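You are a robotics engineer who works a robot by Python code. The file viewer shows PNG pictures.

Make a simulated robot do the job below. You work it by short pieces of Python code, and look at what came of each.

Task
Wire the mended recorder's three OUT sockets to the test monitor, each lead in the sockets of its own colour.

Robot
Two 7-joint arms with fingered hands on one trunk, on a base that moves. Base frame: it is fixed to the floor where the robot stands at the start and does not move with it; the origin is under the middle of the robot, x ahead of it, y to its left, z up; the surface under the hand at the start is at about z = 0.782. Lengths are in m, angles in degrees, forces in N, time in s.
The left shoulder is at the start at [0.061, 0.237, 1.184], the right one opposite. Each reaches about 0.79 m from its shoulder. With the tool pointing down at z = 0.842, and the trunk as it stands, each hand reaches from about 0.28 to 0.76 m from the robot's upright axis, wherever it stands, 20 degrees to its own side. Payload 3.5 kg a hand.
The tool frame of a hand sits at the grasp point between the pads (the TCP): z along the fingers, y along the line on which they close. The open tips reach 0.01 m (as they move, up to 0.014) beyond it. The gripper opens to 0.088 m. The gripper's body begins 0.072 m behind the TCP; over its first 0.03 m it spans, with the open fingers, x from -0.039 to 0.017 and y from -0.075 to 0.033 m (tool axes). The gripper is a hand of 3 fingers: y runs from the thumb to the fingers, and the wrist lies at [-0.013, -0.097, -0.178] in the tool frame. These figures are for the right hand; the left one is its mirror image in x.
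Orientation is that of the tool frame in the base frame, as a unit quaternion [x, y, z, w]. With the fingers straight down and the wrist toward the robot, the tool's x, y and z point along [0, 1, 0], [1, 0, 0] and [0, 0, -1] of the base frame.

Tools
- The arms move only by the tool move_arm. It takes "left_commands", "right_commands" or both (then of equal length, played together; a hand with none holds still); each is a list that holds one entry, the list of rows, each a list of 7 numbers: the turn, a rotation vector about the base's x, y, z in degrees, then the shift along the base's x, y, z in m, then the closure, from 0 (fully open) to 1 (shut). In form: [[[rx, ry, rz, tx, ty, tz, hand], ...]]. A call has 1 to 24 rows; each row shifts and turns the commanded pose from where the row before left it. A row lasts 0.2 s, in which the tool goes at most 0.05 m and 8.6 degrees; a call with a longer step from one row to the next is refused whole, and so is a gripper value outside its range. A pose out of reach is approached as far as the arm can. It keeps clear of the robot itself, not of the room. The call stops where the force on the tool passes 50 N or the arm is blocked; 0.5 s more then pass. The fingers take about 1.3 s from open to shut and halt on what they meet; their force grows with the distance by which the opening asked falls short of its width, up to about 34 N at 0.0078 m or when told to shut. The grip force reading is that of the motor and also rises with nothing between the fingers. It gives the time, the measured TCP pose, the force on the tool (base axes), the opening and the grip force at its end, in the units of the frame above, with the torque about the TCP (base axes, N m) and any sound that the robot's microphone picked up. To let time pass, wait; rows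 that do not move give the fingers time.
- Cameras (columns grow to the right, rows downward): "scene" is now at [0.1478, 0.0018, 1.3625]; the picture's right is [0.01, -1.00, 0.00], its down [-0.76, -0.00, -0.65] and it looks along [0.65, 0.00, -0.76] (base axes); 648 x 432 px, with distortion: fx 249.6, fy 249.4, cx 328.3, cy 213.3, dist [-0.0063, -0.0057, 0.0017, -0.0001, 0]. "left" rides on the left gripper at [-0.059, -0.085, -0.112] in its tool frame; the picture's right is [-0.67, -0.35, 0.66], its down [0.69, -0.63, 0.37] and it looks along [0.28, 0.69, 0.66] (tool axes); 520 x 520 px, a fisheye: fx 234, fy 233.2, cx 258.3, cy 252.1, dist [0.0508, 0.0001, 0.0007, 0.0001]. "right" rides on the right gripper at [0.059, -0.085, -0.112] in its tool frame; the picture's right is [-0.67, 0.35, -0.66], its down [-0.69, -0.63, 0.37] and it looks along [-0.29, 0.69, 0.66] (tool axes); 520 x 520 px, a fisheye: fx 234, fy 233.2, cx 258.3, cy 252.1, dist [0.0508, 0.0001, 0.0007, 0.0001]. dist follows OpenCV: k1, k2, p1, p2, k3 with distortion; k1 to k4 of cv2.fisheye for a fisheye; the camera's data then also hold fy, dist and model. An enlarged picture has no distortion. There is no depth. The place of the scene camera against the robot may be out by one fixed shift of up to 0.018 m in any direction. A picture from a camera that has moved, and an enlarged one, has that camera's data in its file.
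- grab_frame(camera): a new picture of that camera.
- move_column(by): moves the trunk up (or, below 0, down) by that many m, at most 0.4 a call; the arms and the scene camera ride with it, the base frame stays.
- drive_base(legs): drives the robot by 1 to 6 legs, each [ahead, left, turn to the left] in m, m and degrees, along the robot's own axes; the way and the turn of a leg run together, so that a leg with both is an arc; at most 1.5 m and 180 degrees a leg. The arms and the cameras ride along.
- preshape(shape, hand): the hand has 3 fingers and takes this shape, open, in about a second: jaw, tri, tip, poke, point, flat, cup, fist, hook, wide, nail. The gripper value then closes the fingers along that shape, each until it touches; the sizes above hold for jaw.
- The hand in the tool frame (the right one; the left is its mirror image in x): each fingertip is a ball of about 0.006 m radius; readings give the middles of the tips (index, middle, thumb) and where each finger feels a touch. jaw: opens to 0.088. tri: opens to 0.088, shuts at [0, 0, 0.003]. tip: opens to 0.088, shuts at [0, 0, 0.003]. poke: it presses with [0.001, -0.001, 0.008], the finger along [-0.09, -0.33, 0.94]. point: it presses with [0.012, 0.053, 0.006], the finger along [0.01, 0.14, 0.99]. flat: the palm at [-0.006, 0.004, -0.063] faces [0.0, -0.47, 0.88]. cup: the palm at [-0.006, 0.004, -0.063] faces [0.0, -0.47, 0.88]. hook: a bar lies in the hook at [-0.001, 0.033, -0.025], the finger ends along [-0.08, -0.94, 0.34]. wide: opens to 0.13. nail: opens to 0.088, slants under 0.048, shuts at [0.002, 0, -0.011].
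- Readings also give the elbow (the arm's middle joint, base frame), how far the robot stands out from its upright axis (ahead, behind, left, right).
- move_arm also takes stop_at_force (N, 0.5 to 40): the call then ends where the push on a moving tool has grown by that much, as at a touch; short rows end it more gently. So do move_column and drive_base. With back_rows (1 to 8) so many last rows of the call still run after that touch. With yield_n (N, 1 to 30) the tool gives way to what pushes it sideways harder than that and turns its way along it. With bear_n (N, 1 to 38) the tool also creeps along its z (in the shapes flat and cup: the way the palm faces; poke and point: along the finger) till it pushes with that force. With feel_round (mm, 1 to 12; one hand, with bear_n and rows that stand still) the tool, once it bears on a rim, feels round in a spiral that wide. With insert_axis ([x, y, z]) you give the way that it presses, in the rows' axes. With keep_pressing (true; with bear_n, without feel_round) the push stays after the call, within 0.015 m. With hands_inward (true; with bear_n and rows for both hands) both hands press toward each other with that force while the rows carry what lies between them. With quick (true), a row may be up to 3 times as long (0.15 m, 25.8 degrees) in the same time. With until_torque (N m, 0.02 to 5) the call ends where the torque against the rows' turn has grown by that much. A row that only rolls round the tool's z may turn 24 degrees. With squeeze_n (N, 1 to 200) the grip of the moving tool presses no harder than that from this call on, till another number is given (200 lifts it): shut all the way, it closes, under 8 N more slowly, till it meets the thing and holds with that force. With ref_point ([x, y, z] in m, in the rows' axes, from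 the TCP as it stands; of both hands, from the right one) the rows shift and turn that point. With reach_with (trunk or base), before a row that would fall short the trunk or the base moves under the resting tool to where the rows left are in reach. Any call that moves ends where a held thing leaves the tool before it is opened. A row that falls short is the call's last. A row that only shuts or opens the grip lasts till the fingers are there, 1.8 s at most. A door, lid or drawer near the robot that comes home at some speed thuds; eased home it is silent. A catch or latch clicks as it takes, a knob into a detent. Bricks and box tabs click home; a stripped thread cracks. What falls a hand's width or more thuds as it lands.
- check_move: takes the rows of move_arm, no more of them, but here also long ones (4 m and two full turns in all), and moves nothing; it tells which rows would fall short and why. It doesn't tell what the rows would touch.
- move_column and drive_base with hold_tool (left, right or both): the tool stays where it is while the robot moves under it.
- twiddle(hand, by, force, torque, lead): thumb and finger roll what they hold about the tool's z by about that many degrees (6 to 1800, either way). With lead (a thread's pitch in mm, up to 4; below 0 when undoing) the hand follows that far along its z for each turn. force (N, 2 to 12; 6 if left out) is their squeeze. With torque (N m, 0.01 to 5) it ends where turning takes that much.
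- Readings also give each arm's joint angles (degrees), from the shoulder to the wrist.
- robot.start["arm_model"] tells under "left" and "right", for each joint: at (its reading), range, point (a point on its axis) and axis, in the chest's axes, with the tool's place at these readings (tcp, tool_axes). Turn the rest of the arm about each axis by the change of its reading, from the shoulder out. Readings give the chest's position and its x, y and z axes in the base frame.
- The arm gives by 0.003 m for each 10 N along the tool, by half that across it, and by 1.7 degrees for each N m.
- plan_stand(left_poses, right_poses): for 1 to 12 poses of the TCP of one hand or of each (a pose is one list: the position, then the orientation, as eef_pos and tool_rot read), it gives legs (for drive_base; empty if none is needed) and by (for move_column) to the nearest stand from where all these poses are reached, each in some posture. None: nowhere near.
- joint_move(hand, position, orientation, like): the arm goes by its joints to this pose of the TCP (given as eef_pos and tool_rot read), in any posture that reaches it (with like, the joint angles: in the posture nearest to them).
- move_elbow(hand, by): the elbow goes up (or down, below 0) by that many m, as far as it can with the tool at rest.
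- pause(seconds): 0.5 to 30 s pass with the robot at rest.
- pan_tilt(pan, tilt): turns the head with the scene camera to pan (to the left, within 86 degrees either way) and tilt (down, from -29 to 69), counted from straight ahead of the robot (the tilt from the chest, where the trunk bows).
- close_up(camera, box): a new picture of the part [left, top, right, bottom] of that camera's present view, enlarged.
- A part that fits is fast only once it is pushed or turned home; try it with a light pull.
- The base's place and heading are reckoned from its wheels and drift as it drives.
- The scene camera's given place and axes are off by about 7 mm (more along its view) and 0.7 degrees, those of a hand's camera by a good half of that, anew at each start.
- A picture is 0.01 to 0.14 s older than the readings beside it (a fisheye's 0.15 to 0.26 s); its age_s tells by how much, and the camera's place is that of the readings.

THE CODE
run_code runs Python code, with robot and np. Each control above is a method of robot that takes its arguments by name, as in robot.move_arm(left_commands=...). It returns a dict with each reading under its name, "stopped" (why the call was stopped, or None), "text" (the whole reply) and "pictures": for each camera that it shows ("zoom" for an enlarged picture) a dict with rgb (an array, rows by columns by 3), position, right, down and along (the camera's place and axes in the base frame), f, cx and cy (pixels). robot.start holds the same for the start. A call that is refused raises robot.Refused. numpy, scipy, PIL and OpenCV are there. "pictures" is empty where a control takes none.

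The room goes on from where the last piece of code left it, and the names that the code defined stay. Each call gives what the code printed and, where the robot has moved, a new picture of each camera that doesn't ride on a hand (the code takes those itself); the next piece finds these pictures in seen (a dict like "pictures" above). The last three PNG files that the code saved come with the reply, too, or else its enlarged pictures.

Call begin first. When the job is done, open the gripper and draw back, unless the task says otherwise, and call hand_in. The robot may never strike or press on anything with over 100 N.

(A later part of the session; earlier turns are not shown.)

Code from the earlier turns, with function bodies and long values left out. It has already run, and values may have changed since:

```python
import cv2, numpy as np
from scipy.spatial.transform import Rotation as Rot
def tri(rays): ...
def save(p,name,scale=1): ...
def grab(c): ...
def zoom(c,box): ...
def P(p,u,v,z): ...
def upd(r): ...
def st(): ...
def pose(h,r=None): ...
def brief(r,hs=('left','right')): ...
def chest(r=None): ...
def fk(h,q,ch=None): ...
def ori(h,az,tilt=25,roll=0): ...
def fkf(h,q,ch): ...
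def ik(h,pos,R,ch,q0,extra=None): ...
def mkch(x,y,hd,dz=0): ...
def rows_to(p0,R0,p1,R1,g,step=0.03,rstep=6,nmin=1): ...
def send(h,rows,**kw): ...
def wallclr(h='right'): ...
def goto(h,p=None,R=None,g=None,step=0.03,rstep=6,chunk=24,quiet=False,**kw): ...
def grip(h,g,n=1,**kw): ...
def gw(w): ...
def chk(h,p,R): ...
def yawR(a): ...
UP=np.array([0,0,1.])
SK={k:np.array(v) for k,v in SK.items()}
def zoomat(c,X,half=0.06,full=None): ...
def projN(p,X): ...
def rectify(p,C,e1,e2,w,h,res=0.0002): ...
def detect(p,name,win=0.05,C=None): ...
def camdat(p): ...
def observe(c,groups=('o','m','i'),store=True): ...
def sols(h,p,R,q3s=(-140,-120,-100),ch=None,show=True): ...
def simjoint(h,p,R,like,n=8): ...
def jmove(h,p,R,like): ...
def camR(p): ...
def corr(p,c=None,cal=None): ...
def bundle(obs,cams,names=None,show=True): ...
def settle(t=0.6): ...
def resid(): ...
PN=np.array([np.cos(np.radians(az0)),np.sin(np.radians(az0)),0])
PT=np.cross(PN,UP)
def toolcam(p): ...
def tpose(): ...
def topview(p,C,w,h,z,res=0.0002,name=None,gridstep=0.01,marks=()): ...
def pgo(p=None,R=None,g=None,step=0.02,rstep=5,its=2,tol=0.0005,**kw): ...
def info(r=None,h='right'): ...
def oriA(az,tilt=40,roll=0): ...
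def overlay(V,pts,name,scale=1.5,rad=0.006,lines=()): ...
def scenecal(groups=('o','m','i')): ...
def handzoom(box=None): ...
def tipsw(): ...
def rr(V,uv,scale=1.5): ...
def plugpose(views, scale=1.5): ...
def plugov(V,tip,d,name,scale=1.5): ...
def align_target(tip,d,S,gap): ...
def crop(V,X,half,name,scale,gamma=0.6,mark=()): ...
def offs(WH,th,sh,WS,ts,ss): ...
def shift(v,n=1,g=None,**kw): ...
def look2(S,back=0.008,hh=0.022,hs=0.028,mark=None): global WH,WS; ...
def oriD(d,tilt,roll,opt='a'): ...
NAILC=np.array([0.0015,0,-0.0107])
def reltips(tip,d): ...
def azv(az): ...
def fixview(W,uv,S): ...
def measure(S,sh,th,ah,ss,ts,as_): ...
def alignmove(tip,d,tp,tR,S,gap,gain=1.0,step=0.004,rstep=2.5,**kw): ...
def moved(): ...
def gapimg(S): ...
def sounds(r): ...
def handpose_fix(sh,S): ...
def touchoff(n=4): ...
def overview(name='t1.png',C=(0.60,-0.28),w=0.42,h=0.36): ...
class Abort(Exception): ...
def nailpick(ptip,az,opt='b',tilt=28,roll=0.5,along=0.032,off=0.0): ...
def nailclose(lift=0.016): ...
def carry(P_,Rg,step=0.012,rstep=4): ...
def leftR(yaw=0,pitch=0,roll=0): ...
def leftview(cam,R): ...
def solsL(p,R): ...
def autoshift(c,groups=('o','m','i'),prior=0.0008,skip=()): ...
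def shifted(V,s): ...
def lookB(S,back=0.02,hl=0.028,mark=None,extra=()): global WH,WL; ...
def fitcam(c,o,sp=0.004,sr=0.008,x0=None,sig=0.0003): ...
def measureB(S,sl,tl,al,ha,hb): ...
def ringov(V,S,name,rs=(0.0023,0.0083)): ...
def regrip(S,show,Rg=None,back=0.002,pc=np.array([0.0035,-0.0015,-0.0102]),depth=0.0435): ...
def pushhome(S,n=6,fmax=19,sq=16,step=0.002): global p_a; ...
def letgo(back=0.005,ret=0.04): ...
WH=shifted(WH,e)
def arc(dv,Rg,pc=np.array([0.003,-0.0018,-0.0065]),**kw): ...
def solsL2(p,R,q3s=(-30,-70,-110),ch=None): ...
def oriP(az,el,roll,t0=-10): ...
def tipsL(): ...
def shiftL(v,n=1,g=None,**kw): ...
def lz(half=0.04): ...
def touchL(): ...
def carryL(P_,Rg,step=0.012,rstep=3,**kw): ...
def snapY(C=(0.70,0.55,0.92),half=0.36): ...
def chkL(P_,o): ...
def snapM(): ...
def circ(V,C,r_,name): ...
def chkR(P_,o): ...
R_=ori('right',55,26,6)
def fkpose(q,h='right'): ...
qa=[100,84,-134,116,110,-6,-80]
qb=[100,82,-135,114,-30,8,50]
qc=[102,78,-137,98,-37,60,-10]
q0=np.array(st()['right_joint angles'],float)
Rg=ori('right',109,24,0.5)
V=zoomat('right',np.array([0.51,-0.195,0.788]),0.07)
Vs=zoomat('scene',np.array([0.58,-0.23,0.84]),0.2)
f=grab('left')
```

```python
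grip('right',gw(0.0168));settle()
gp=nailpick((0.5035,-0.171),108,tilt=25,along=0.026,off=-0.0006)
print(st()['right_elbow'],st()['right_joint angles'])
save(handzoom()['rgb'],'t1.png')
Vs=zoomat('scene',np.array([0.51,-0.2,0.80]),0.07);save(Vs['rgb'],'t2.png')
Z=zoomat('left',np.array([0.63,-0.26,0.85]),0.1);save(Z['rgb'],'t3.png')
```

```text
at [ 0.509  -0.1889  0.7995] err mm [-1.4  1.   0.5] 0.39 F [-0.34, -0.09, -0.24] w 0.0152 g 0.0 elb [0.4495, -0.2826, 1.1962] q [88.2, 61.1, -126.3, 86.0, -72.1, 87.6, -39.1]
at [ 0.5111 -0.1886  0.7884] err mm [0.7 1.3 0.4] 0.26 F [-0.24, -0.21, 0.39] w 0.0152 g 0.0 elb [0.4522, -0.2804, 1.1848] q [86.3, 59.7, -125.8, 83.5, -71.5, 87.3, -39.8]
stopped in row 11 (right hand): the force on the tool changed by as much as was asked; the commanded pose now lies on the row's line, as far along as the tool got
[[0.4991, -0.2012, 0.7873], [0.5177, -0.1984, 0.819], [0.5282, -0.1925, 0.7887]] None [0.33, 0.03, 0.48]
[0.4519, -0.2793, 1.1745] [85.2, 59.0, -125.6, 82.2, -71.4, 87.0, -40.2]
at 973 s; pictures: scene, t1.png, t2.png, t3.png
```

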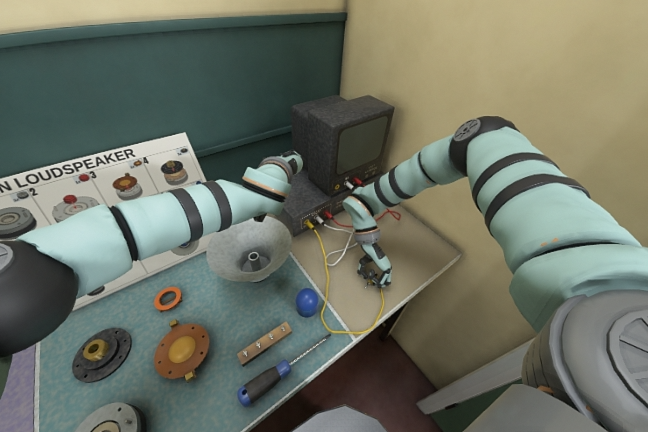

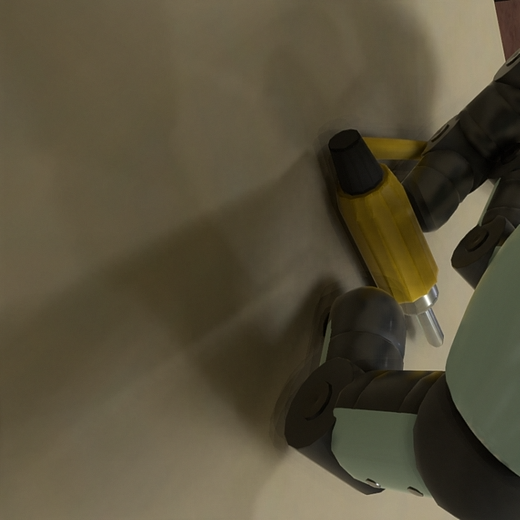

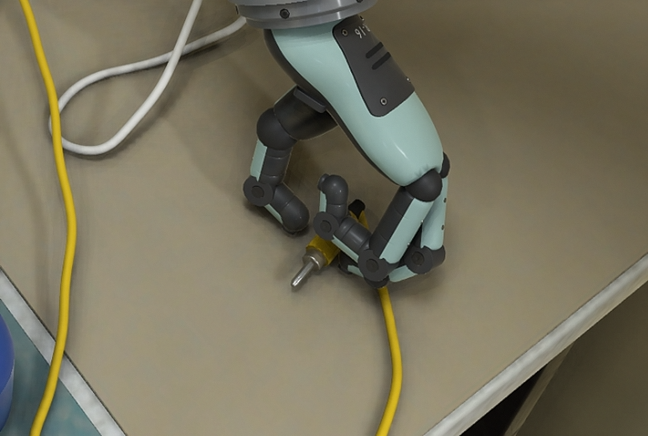

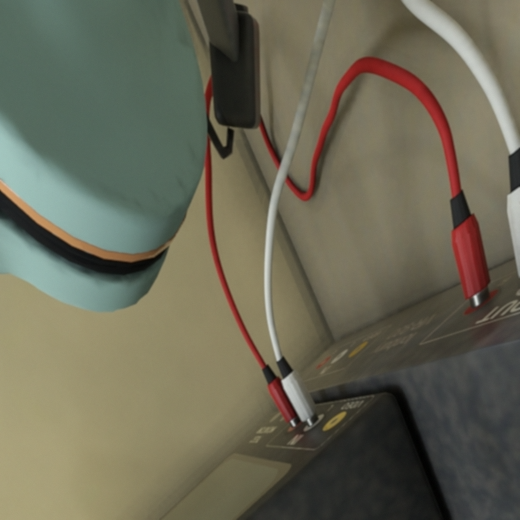

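```python
nailclose();print(st()['right_width'],st()['right_grip_force'])
Vs=zoomat('scene',np.array([0.51,-0.2,0.80]),0.07);save(Vs['rgb'],'t2.png')
q=np.array(st()['right_joint angles'],float)
S=SK['my']
WP=[([0.525,-0.21,0.82],(85,25,5)),([0.545,-0.225,0.85],(55,25,16)),([0.58,-0.235,0.89],(30,25,26)),([0.63,-0.24,0.915],(12,25,30)),(S-PN*0.062-PT*0.004+UP*0.006,(5.5,24,32))]
for q3 in (-135,-115):
    q=np.array(st()['right_joint angles'],float);print(q3)
    for P_,o in WP:
        R_=ori('right',*o);q,ep,er,pts=ik('right',np.array(P_)-R_.apply(NAILC),R_,chest(),q,extra=lambda q,pts:[(q[2]-q3)*0.02]);print(q.round(),round(ep,4),pts[3].round(3))
```

```text
[[0.506, -0.1995, 0.7874], [0.518, -0.2014, 0.8226], [0.5259, -0.1931, 0.7893]] 0.0074 [-0.41, -0.68, 0.72]
None
touch-centre (tool) mm [[0.5, -4.4, 0.3], [-0.3, 5.4, 0.8]] axial [ 4.4 -5.4] perp up [-0.1 -0.1] [[0.0031, 0.0081, -0.0103], [-0.0068, -0.0031, -0.0444], [0.0024, -0.0128, -0.0118]] F [-0.1  0.2  0.1]
0.0072 3.4
-135
[  93.   66. -135.   86.  -51.   76.  -32.] 0.0 [ 0.433 -0.301  1.215]
[  98.   81. -135.   99.  -43.   51.   -5.] 0.0 [ 0.373 -0.341  1.248]
[ 106.   88. -135.  108.  -60.   33.   42.] 0.0 [ 0.343 -0.35   1.272]
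[ 111.   82. -135.  105.  -74.   31.   77.] 0.0 [ 0.368 -0.332  1.285]
[ 108.   69. -135.   89.  -62.   31.   75.] 0.0 [ 0.422 -0.295  1.275]
-115
[  81.   72. -115.   86.  -67.   83.  -26.] 0.0 [ 0.406 -0.326  1.188]
[  84.   86. -115.   99.  -57.   57.    3.] 0.0 [ 0.349 -0.358  1.223]
[  91.   91. -115.  109.  -72.   40.   47.] 0.0 [ 0.325 -0.363  1.247]
[  96.   86. -115.  105.  -86.   40.   79.] 0.0 [ 0.351 -0.35   1.255]
[  96.   75. -115.   89.  -81.   42.   81.] 0.0 [ 0.405 -0.32   1.243]
at 977 s; pictures: scene, t1.png, t2.png
```

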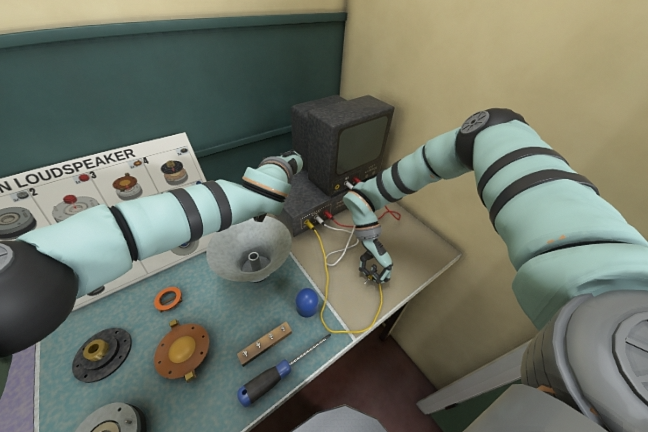

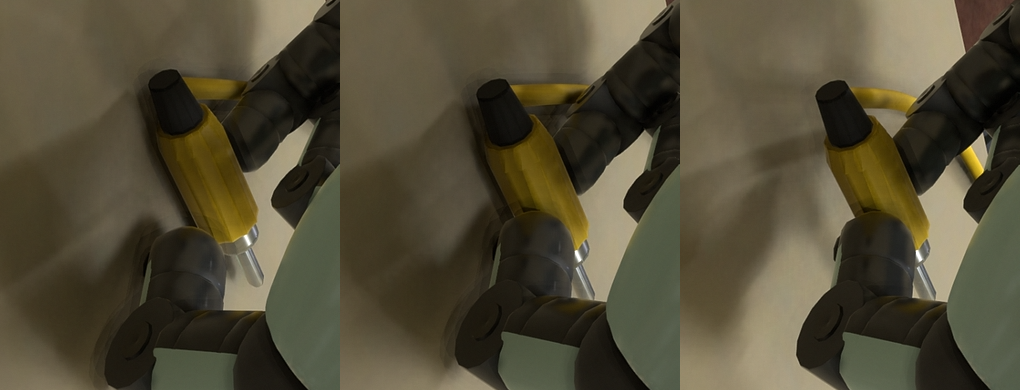

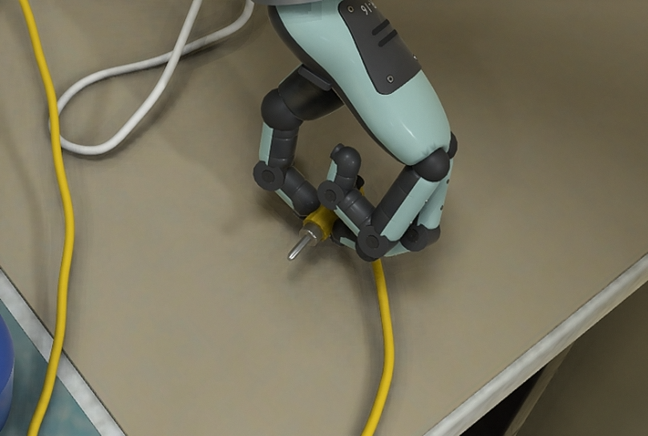

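```python
ims=[];sc=[]
for P_,o in WP[:4]:
    carry(P_,ori('right',*o),step=0.008,rstep=3);settle();ims.append(handzoom()['rgb'][60:450,180:520]);sc.append(zoomat('scene',np.array([0.52,-0.12,0.82]),0.25)['rgb'][:,110:560])
save(np.hstack(ims),'t1.png');save(np.hstack(sc[1:]),'t2.png')
```

```text
w 0.0072 g 3.9 F [0.3, 0.0, -0.6] elb [0.4114, -0.3188, 1.2003] q [84.8, 71.0, -120.8, 86.5, -62.6, 80.9, -27.8]
w 0.0072 g 3.7 F [0.1, 0.4, -0.3] elb [0.3469, -0.3546, 1.2301] q [85.8, 85.8, -117.1, 100.2, -56.1, 56.2, 3.1]
w 0.0072 g 3.7 F [-0.2, 0.7, -1.2] elb [0.3248, -0.3552, 1.2631] q [98.8, 90.7, -124.7, 109.4, -67.6, 37.4, 45.1]
w 0.0068 g 3.4 F [0.4, -0.2, -0.4] elb [0.3555, -0.3411, 1.2748] q [105.5, 85.1, -126.7, 105.9, -80.6, 35.6, 78.4]
at 988 s; pictures: scene, t1.png, t2.png
```

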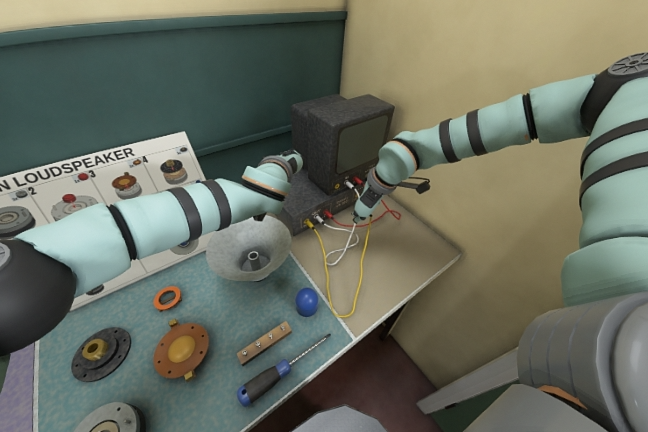

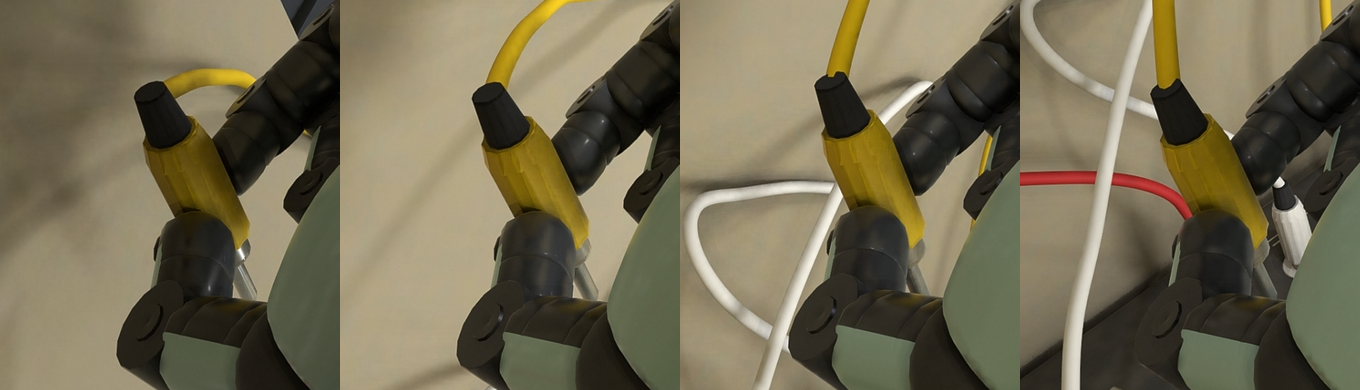

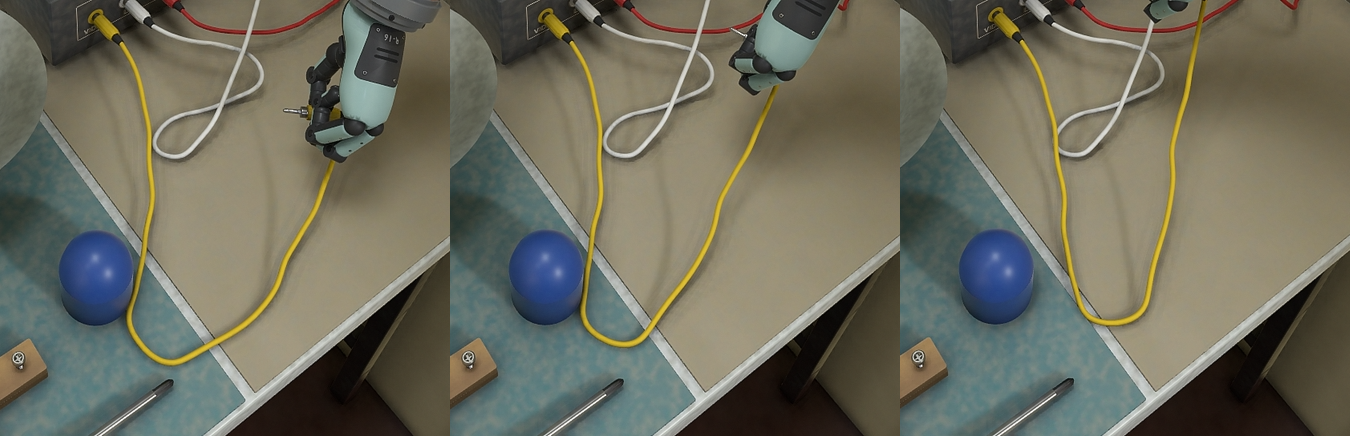

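```python
carry(WP[4][0],ori('right',*WP[4][1]),step=0.006,rstep=3);settle();touchoff(2)
lookB(S,back=0.025,hl=0.04)
f=grab('right');save(f['rgb'],'t3.png')
```

```text
w 0.0068 g 3.7 F [-0.5, 0.1, 0.3] elb [0.4064, -0.3083, 1.2577] q [101.1, 73.7, -122.9, 90.0, -76.1, 37.4, 80.5]
touch-centre (tool) mm [[-0.2, -4.2, 0.2], [0.4, 4.8, 0.3]] axial [ 0.3 -0.2] perp up [-0.1 -0.4] [[0.0031, 0.0081, -0.0103], [-0.0068, -0.0031, -0.0444], [0.0016, -0.0118, -0.0114]] F [-0.5  0.1  0. ]
right ['iy', 'iw', 'ir']
  shift mm [-0.6 -0.3 -0.7] res [0.2 0.1 0.2]
at 992 s; pictures: scene, t1.png, t2.png, t3.png
```

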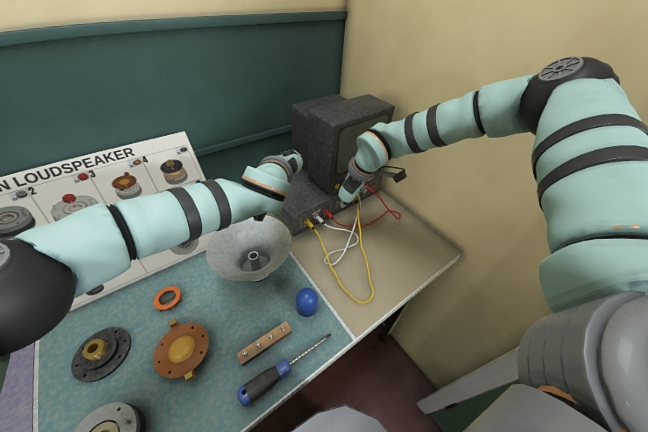

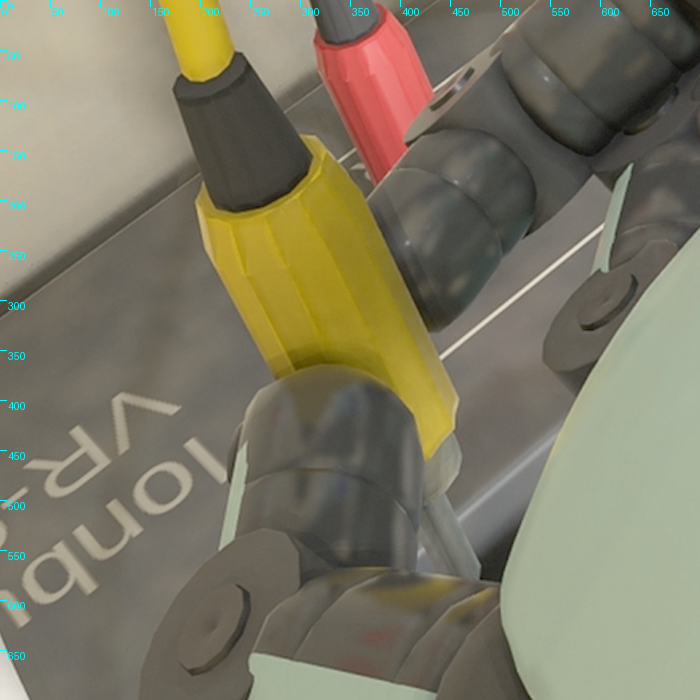

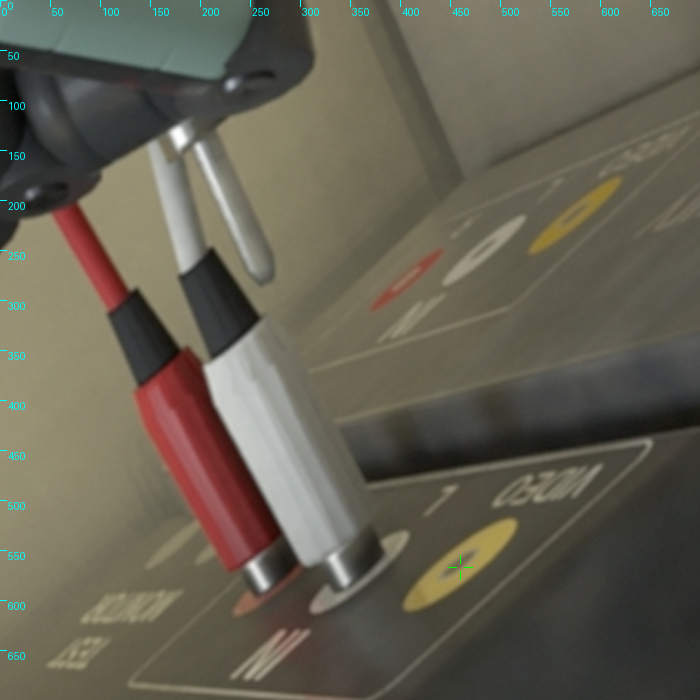

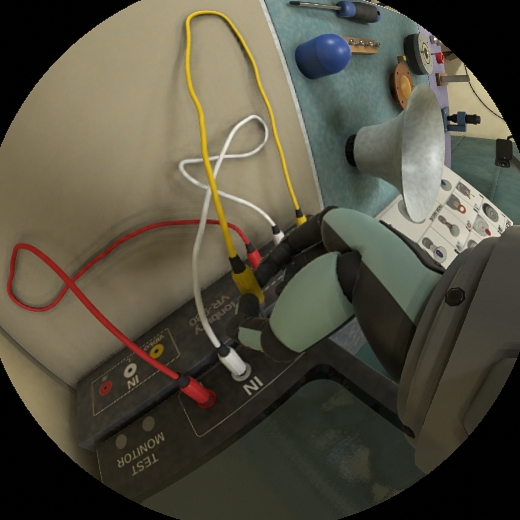

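```python
m=measureB(S,(460,565),(267,283),(203,140),(210,74),(460,565))
plugov(WH,m[0],m[1],'t3.png',1)
alignmove(*m,S,0.007,gain=0.8,stop_at_force=3)
lookB(S,back=0.012,hl=0.025)
```

```text
tip-socket mm: axial -35.2 right -1.6 up 5.5 az 4.0 el 3.8 plane angle 85
in tool: tip [-0.0223 -0.0029  0.002 ] d [-0.926  -0.0563  0.3734] mid [ 0.0073 -0.0011 -0.0099]
None
[97.7, 67.8, -118.8, 78.8, -70.3, 45.5, 70.0] 0.0068 3.9 [-0.12, 0.22, -0.6]
right ['iw', 'ir']
  shift mm [-0.4  0.1 -0.3] res [0.1 0.1]
at 995 s; pictures: scene, t3.png, t1.png, t2.png
```

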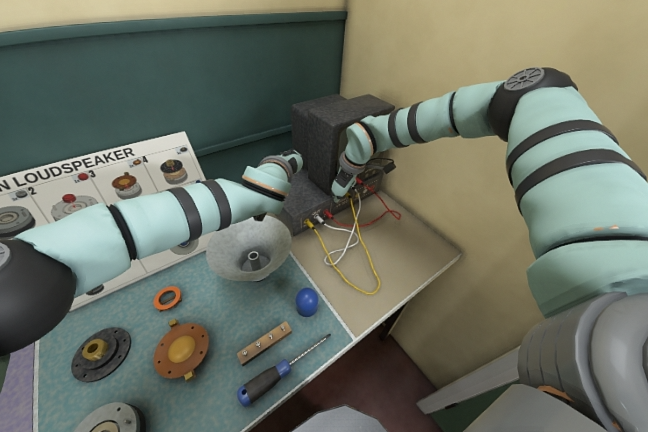

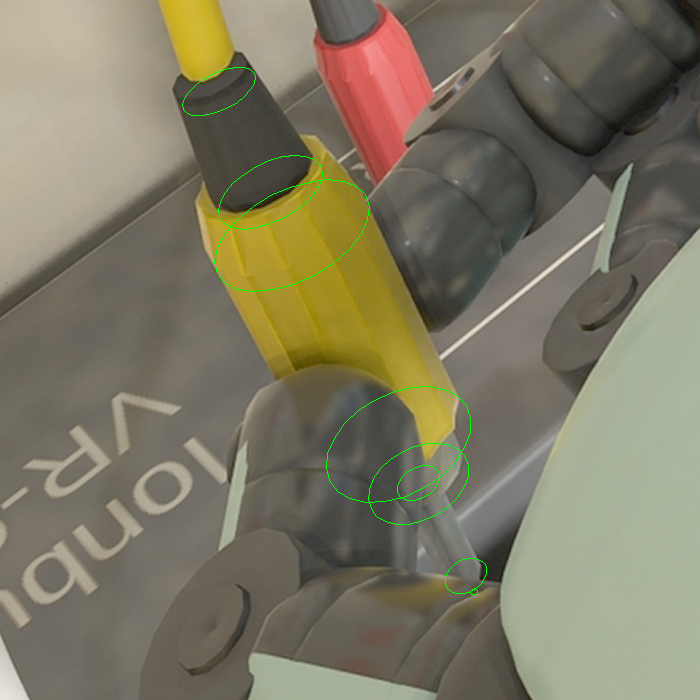

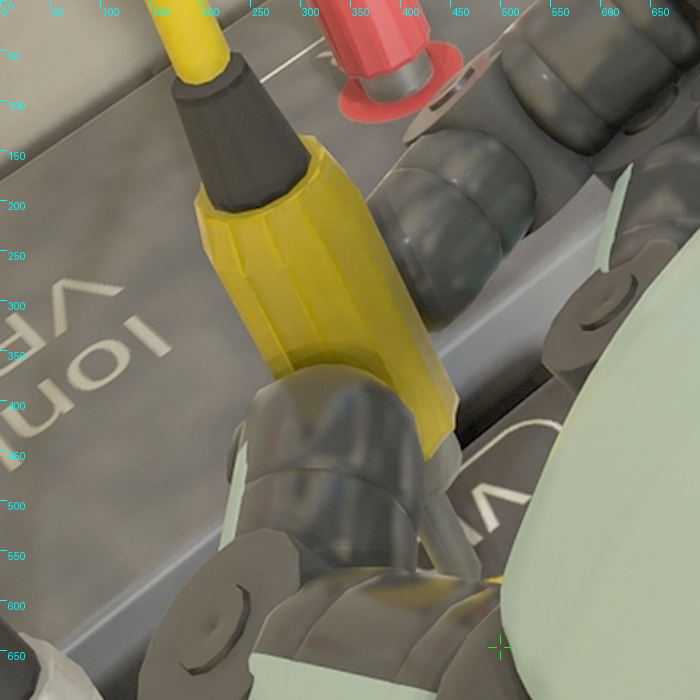

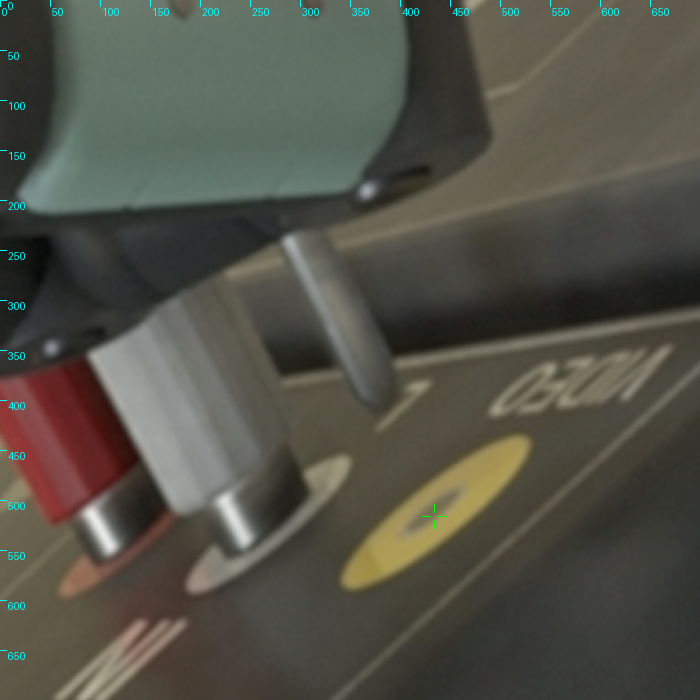

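```python
m=measureB(S,(435.5,512),(384,413),(303,233),(209,74),(461,565))
alignmove(*m,S,0.0025,gain=0.6,stop_at_force=3)
lookB(S,back=0.008,hl=0.02)
z=zoomat('left',S-PN*0.04+UP*0.07,0.12);save(z['rgb'],'t3.png')
```

```text
tip-socket mm: axial -7.3 right -0.2 up 0.2 az 4.5 el 2.7 plane angle 84
in tool: tip [-0.0218 -0.0033  0.0013] d [-0.9345 -0.0838  0.346 ] mid [ 0.0081 -0.0006 -0.0098]
None
[97.2, 66.3, -118.0, 75.7, -69.0, 49.0, 66.1] 0.0068 3.5 [-0.13, -0.49, -0.14]
right ['iw', 'ir']
  shift mm [-0.5  0.1 -0.4] res [0.1 0.1]
at 996 s; pictures: scene, t1.png, t2.png, t3.png
```

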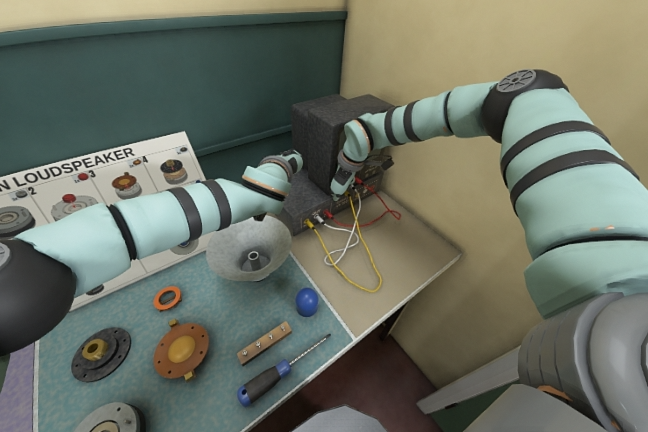

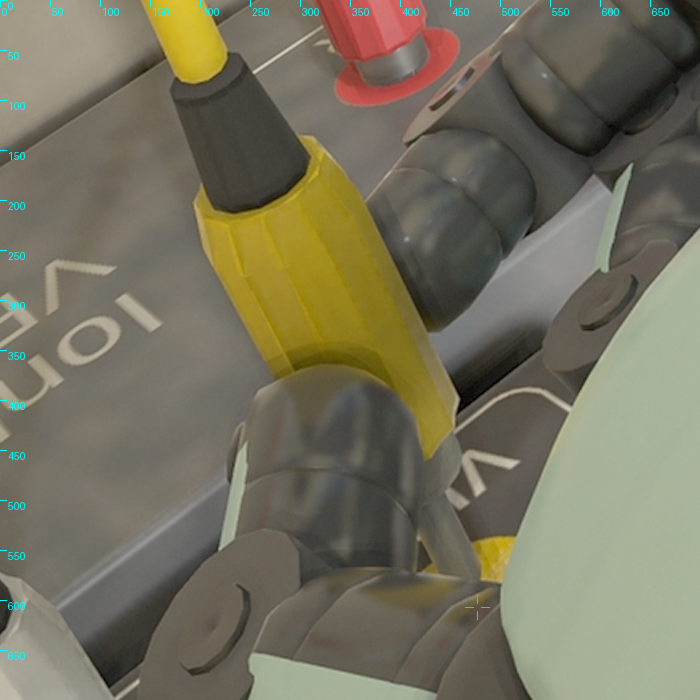

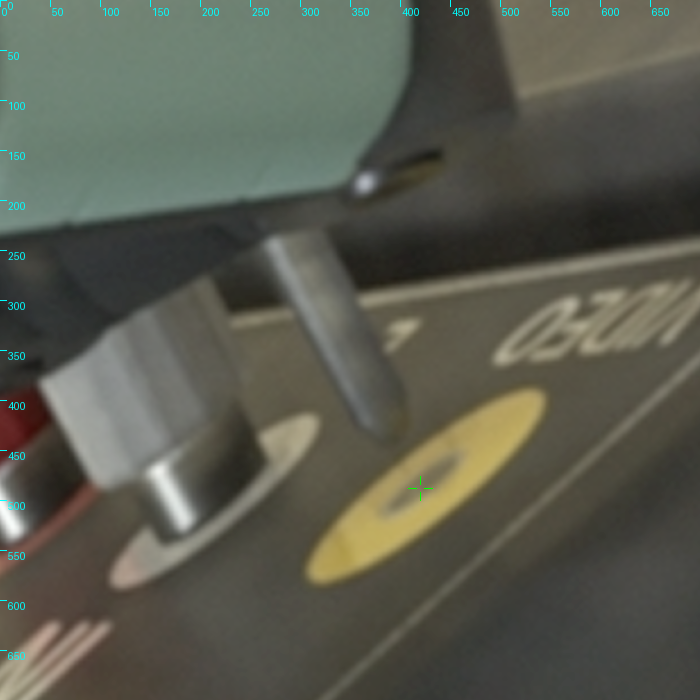

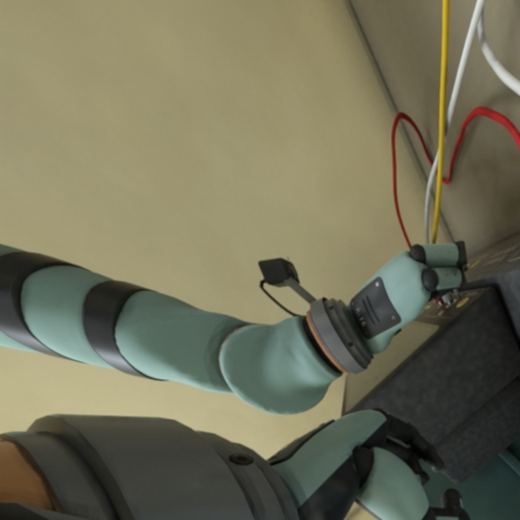

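```python
m=measureB(S,(426,486),(395,442),(293,235),(208,75),(461,565))
o=m[0]-S;lat=o-PN*(o@PN)
if np.linalg.norm(lat)>0.0004: shift(-lat,1);settle()
p_a=tpose()[0]
r=shift(PN*0.0065,6,stop_at_force=3);print(r['stopped'],sounds(r));settle();moved()
lookB(S,back=0.008,hl=0.02)
tp,tR=tpose();z_=tR.apply([0,0,1]);print('lean',np.degrees(np.arcsin(z_@PN)))
```

```text
tip-socket mm: axial -2.9 right -0.2 up 0.5 az 5.7 el 0.9 plane angle 85
in tool: tip [-0.0217 -0.0027  0.0018] d [-0.934  -0.0782  0.3486] mid [ 0.0082 -0.0002 -0.0094]
None []
moved ax,right,up [6.8 1.3 0.3] F ax,right,up [-2.1 -0.2 -0.6] w 0.0063 g 3.4
right ['iw', 'ir']
  shift mm [-0.8  0.  -0.4] res [0.1 0.2]
lean 21.24420239336274
at 1000 s; pictures: scene, t1.png, t2.png
```

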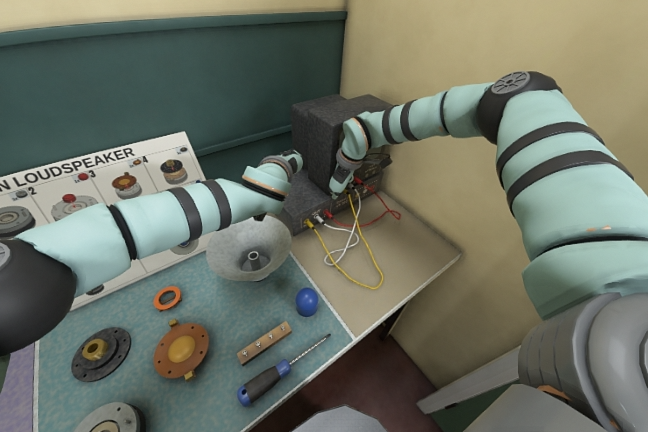

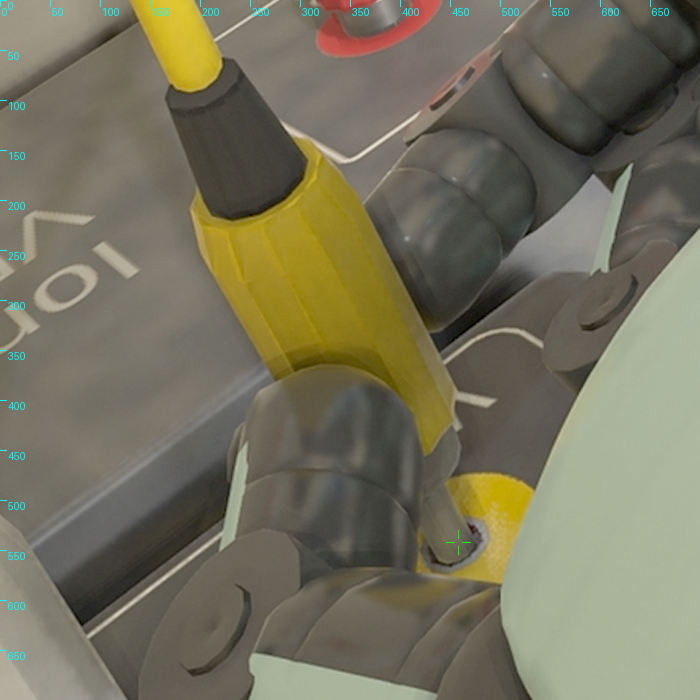

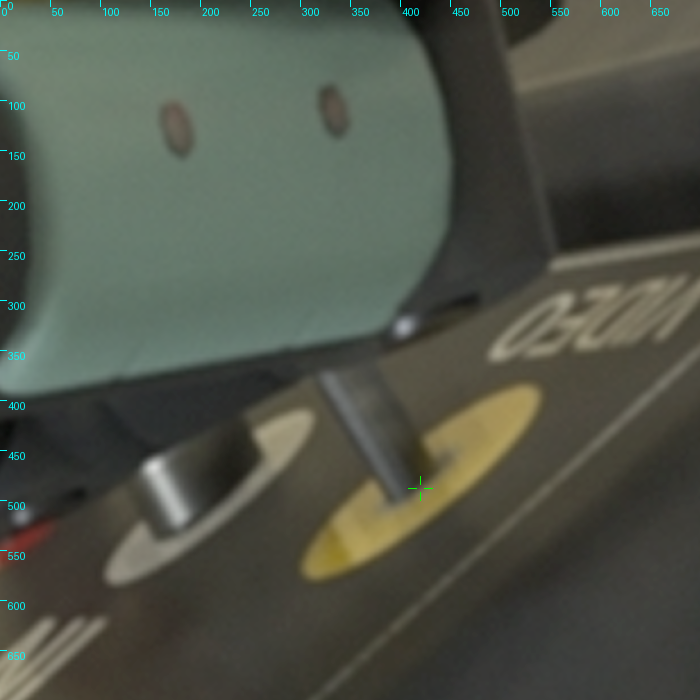

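```python
tp,tR=tpose();ax=tR.apply([0,1,0]);Rg=Rot.from_rotvec(ax*np.radians(6))*tR
if Rg.apply([0,0,1])@PN<tR.apply([0,0,1])@PN: Rg=Rot.from_rotvec(-ax*np.radians(6))*tR
arc(-PT*0.0005,Rg,pc=np.array([0.0025,-0.002,-0.0095]),stop_at_force=4)
p_a=tpose()[0]
r=shift(PN*0.0065,7,stop_at_force=6,squeeze_n=11);print(r['stopped'],sounds(r));settle();moved();touchoff(2);print(st().get('right_touch'))
lookB(S,back=0.012,hl=0.028)
plugov(WH,S+PN*0.008,PN,'t1.png',1)
z=zoomat('left',S-PN*0.04+UP*0.07,0.1);save(z['rgb'],'t3.png')
```

```text
None
F [-0.3  0.2 -0.7] 0.0063 3.6 [95.8, 68.3, -116.2, 78.0, -69.3, 43.5, 64.9]
None []
moved ax,right,up [ 6.  -0.7 -0. ] F ax,right,up [-5.   0.9 -0.2] w 0.0061 g 10.5
touch-centre (tool) mm [[-1.6, -3.3, 2.6], [-0.8, 4.8, 3.2]] axial [2.8 1.8] perp up [-1.6 -2.5] [[0.0031, 0.007, -0.0097], [-0.0073, -0.0024, -0.0483], [0.0016, -0.0118, -0.0114]] F [-5.  -0.2 -0.2]
[[0.0011, 0.0036, -0.0072], None, [0.0009, -0.0066, -0.0083]]
right ['iw', 'ir']
  shift mm [-0.6 -1.6  0.5] res [0.1 0.2]
at 1005 s; pictures: scene, t2.png, t1.png, t3.png
```

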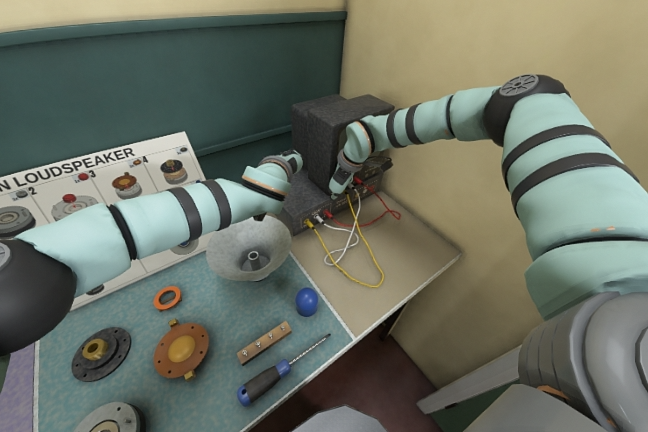

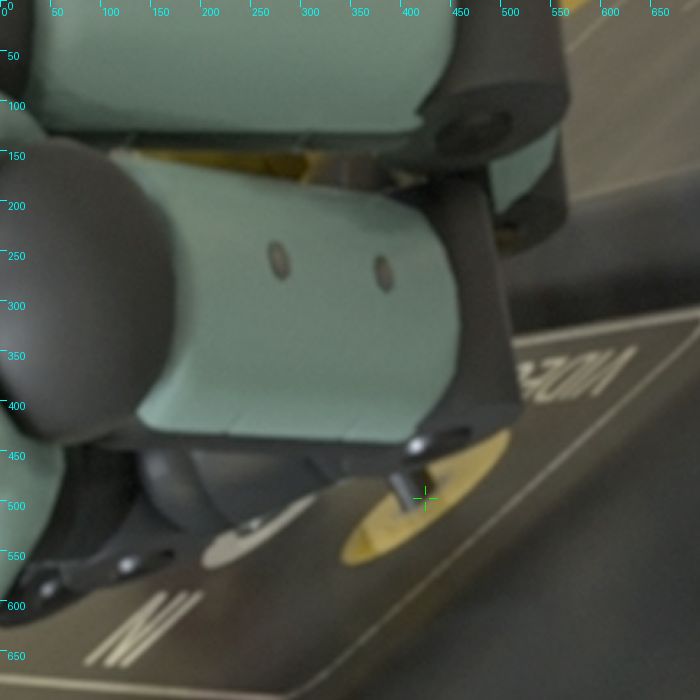

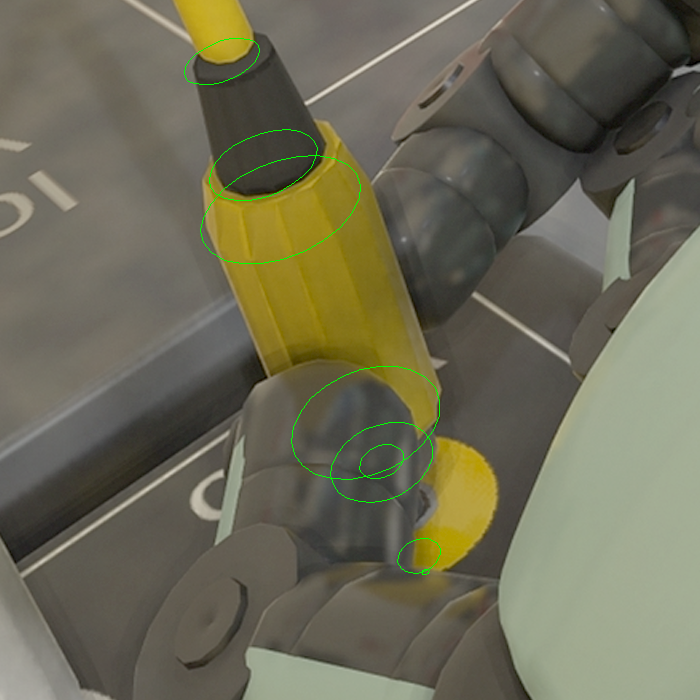

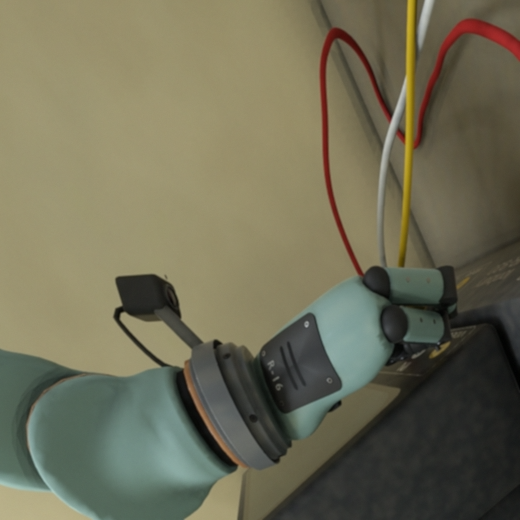

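```python
regrip(S,0.005,Rg=ori('right',5.5,26,33),back=0.002,pc=np.array([0.003,-0.002,-0.0102]))
lookB(S,back=0.02,hl=0.035)
plugov(WH,S+PN*0.008,PN,'t1.png',1)
```

```text
F [-0.7 -0.3 -0.5]
right ['iw', 'ir']
  shift mm [ 0.3 -0.   0.2] res [0.1 0.1]
None
[[-33.4, -15.6, -8.4], [-37.6, -15.8, 26.9], [-33.5, 12.9, 10.3]] None
right ['iy', 'iw', 'ir']
  shift mm [-1.3  0.8 -1.5] res [0.1 0.2 0.3]
at 1011 s; pictures: scene, t2.png, t1.png
```

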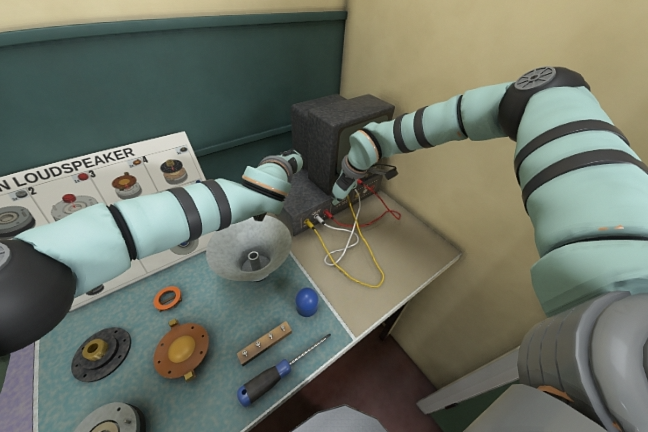

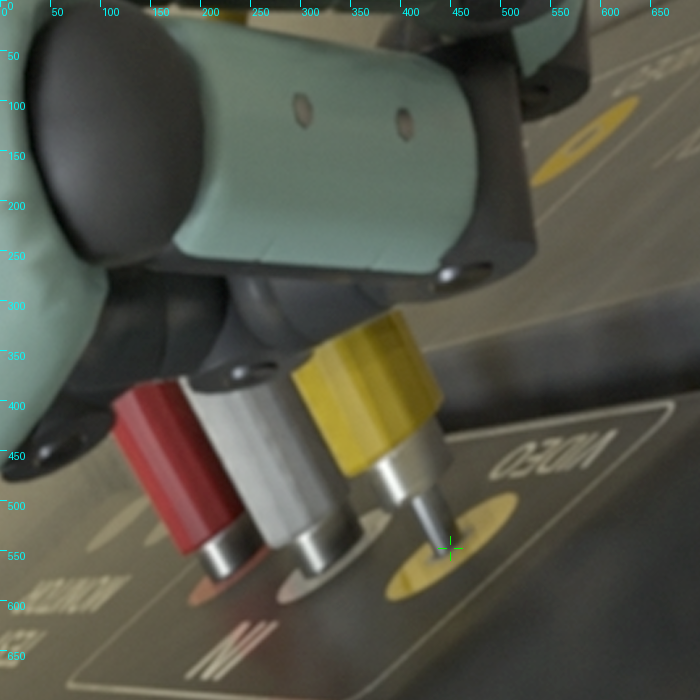

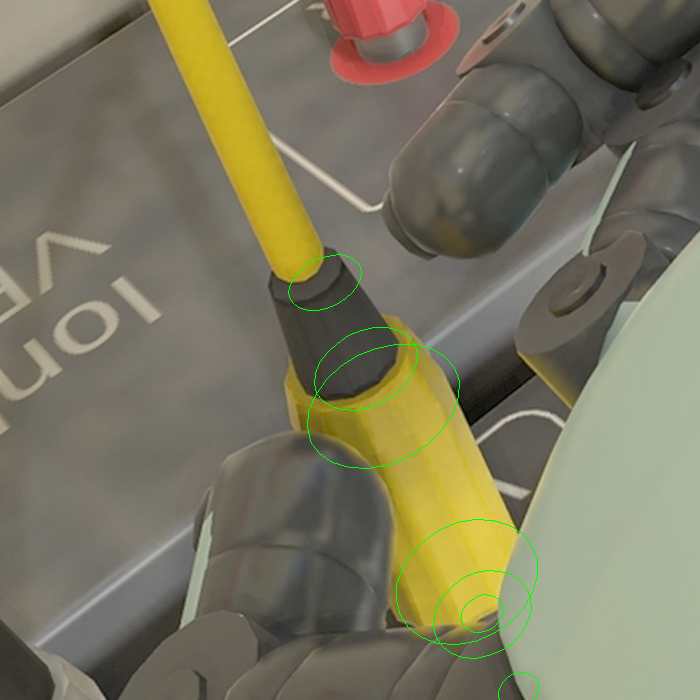

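```python
shift(PT*0.0008-UP*0.0006,1);settle()
grip('right',1.0,squeeze_n=5);settle();o=touchoff(3)
print(st()['right_width'])
lookB(S,back=0.02,hl=0.035)
plugov(WH,S+PN*0.008,PN,'t1.png',1)
```

```text
touch-centre (tool) mm [[-0.6, -3.4, 0.8], [-0.6, 5.0, 1.2]] axial [0.9 1.1] perp up [-0.4 -0.8] [[0.0028, 0.0064, -0.0107], [-0.008, -0.0036, -0.0474], [0.0019, -0.0122, -0.0122]] F [ 0.3 -0.1 -0. ]
0.006
right ['iy', 'iw', 'ir']
  shift mm [-0.9 -1.4 -0.4] res [0.3 0.1 0.2]
at 1016 s; pictures: scene, t2.png, t1.png
```

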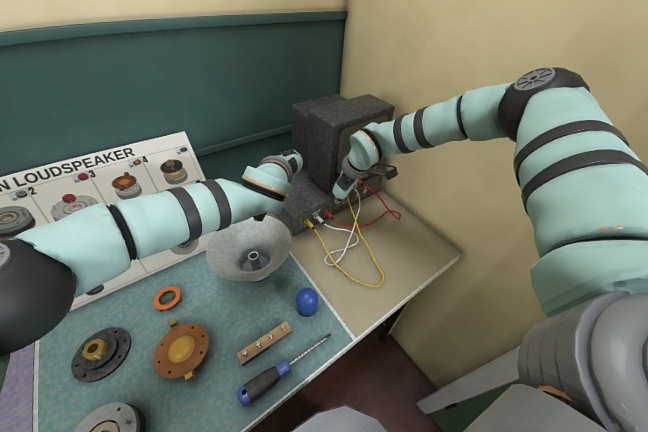

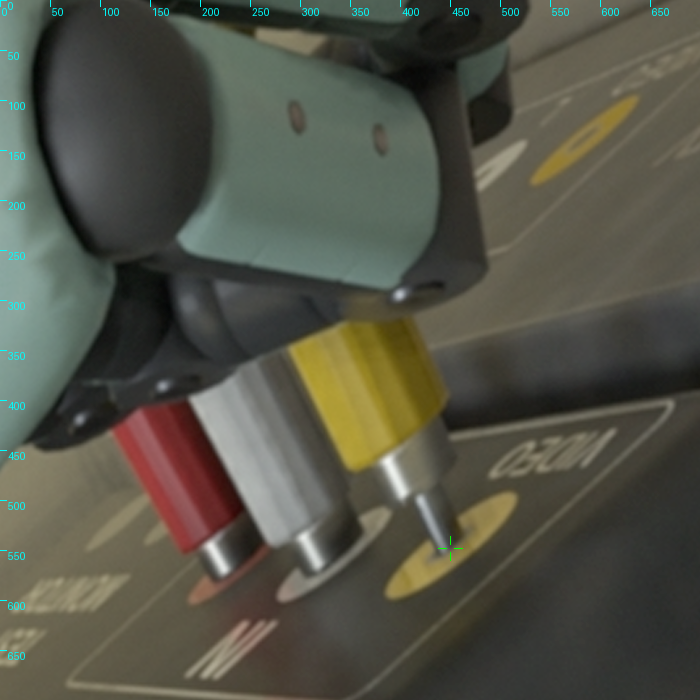

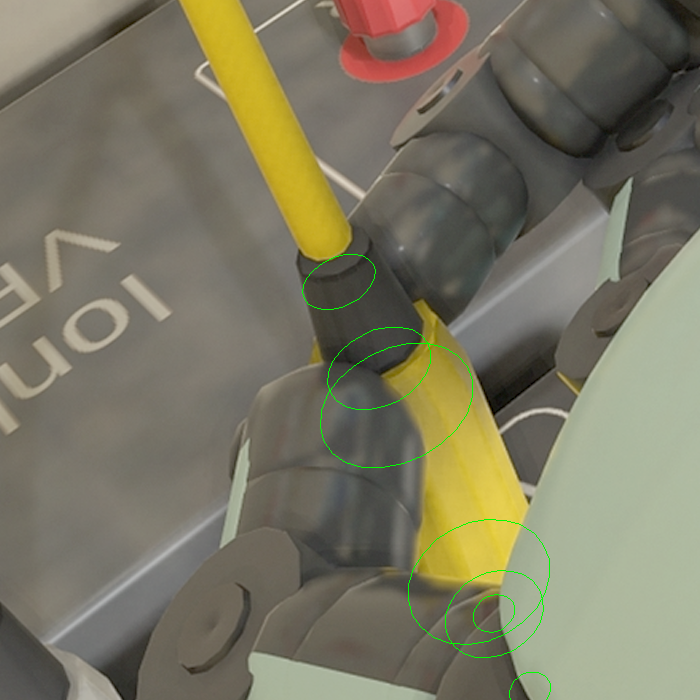

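```python
shift(UP*0.0005,1);settle()
pushhome(S,n=8,fmax=16)
lookB(S,back=0.02,hl=0.035)
```

```text
None [] moved ax,right,up [-0.9 -0.  -0.3] F ax,right,up [-3.5  0.2 -0.1] w 0.0048 g 15.9
None [] moved ax,right,up [-0.7 -0.7  0.8] F ax,right,up [-6.5  0.2 -0.1] w 0.0048 g 16.0
None [] moved ax,right,up [ 2.4 -0.7  1. ] F ax,right,up [-8.9  0.1  0. ] w 0.0048 g 16.0
None [] moved ax,right,up [2.2 0.4 0.8] F ax,right,up [-11.2  -0.    0.2] w 0.0049 g 16.1
None ['heard: snap'] moved ax,right,up [5.3 1.5 1.1] F ax,right,up [-8.7 -0.6  0.3] w 0.0049 g 16.6
right ['iw', 'ir']
  shift mm [-0.6  1.2 -1.1] res [0.1 0.2]
at 1022 s; pictures: scene, t1.png, t2.png
```

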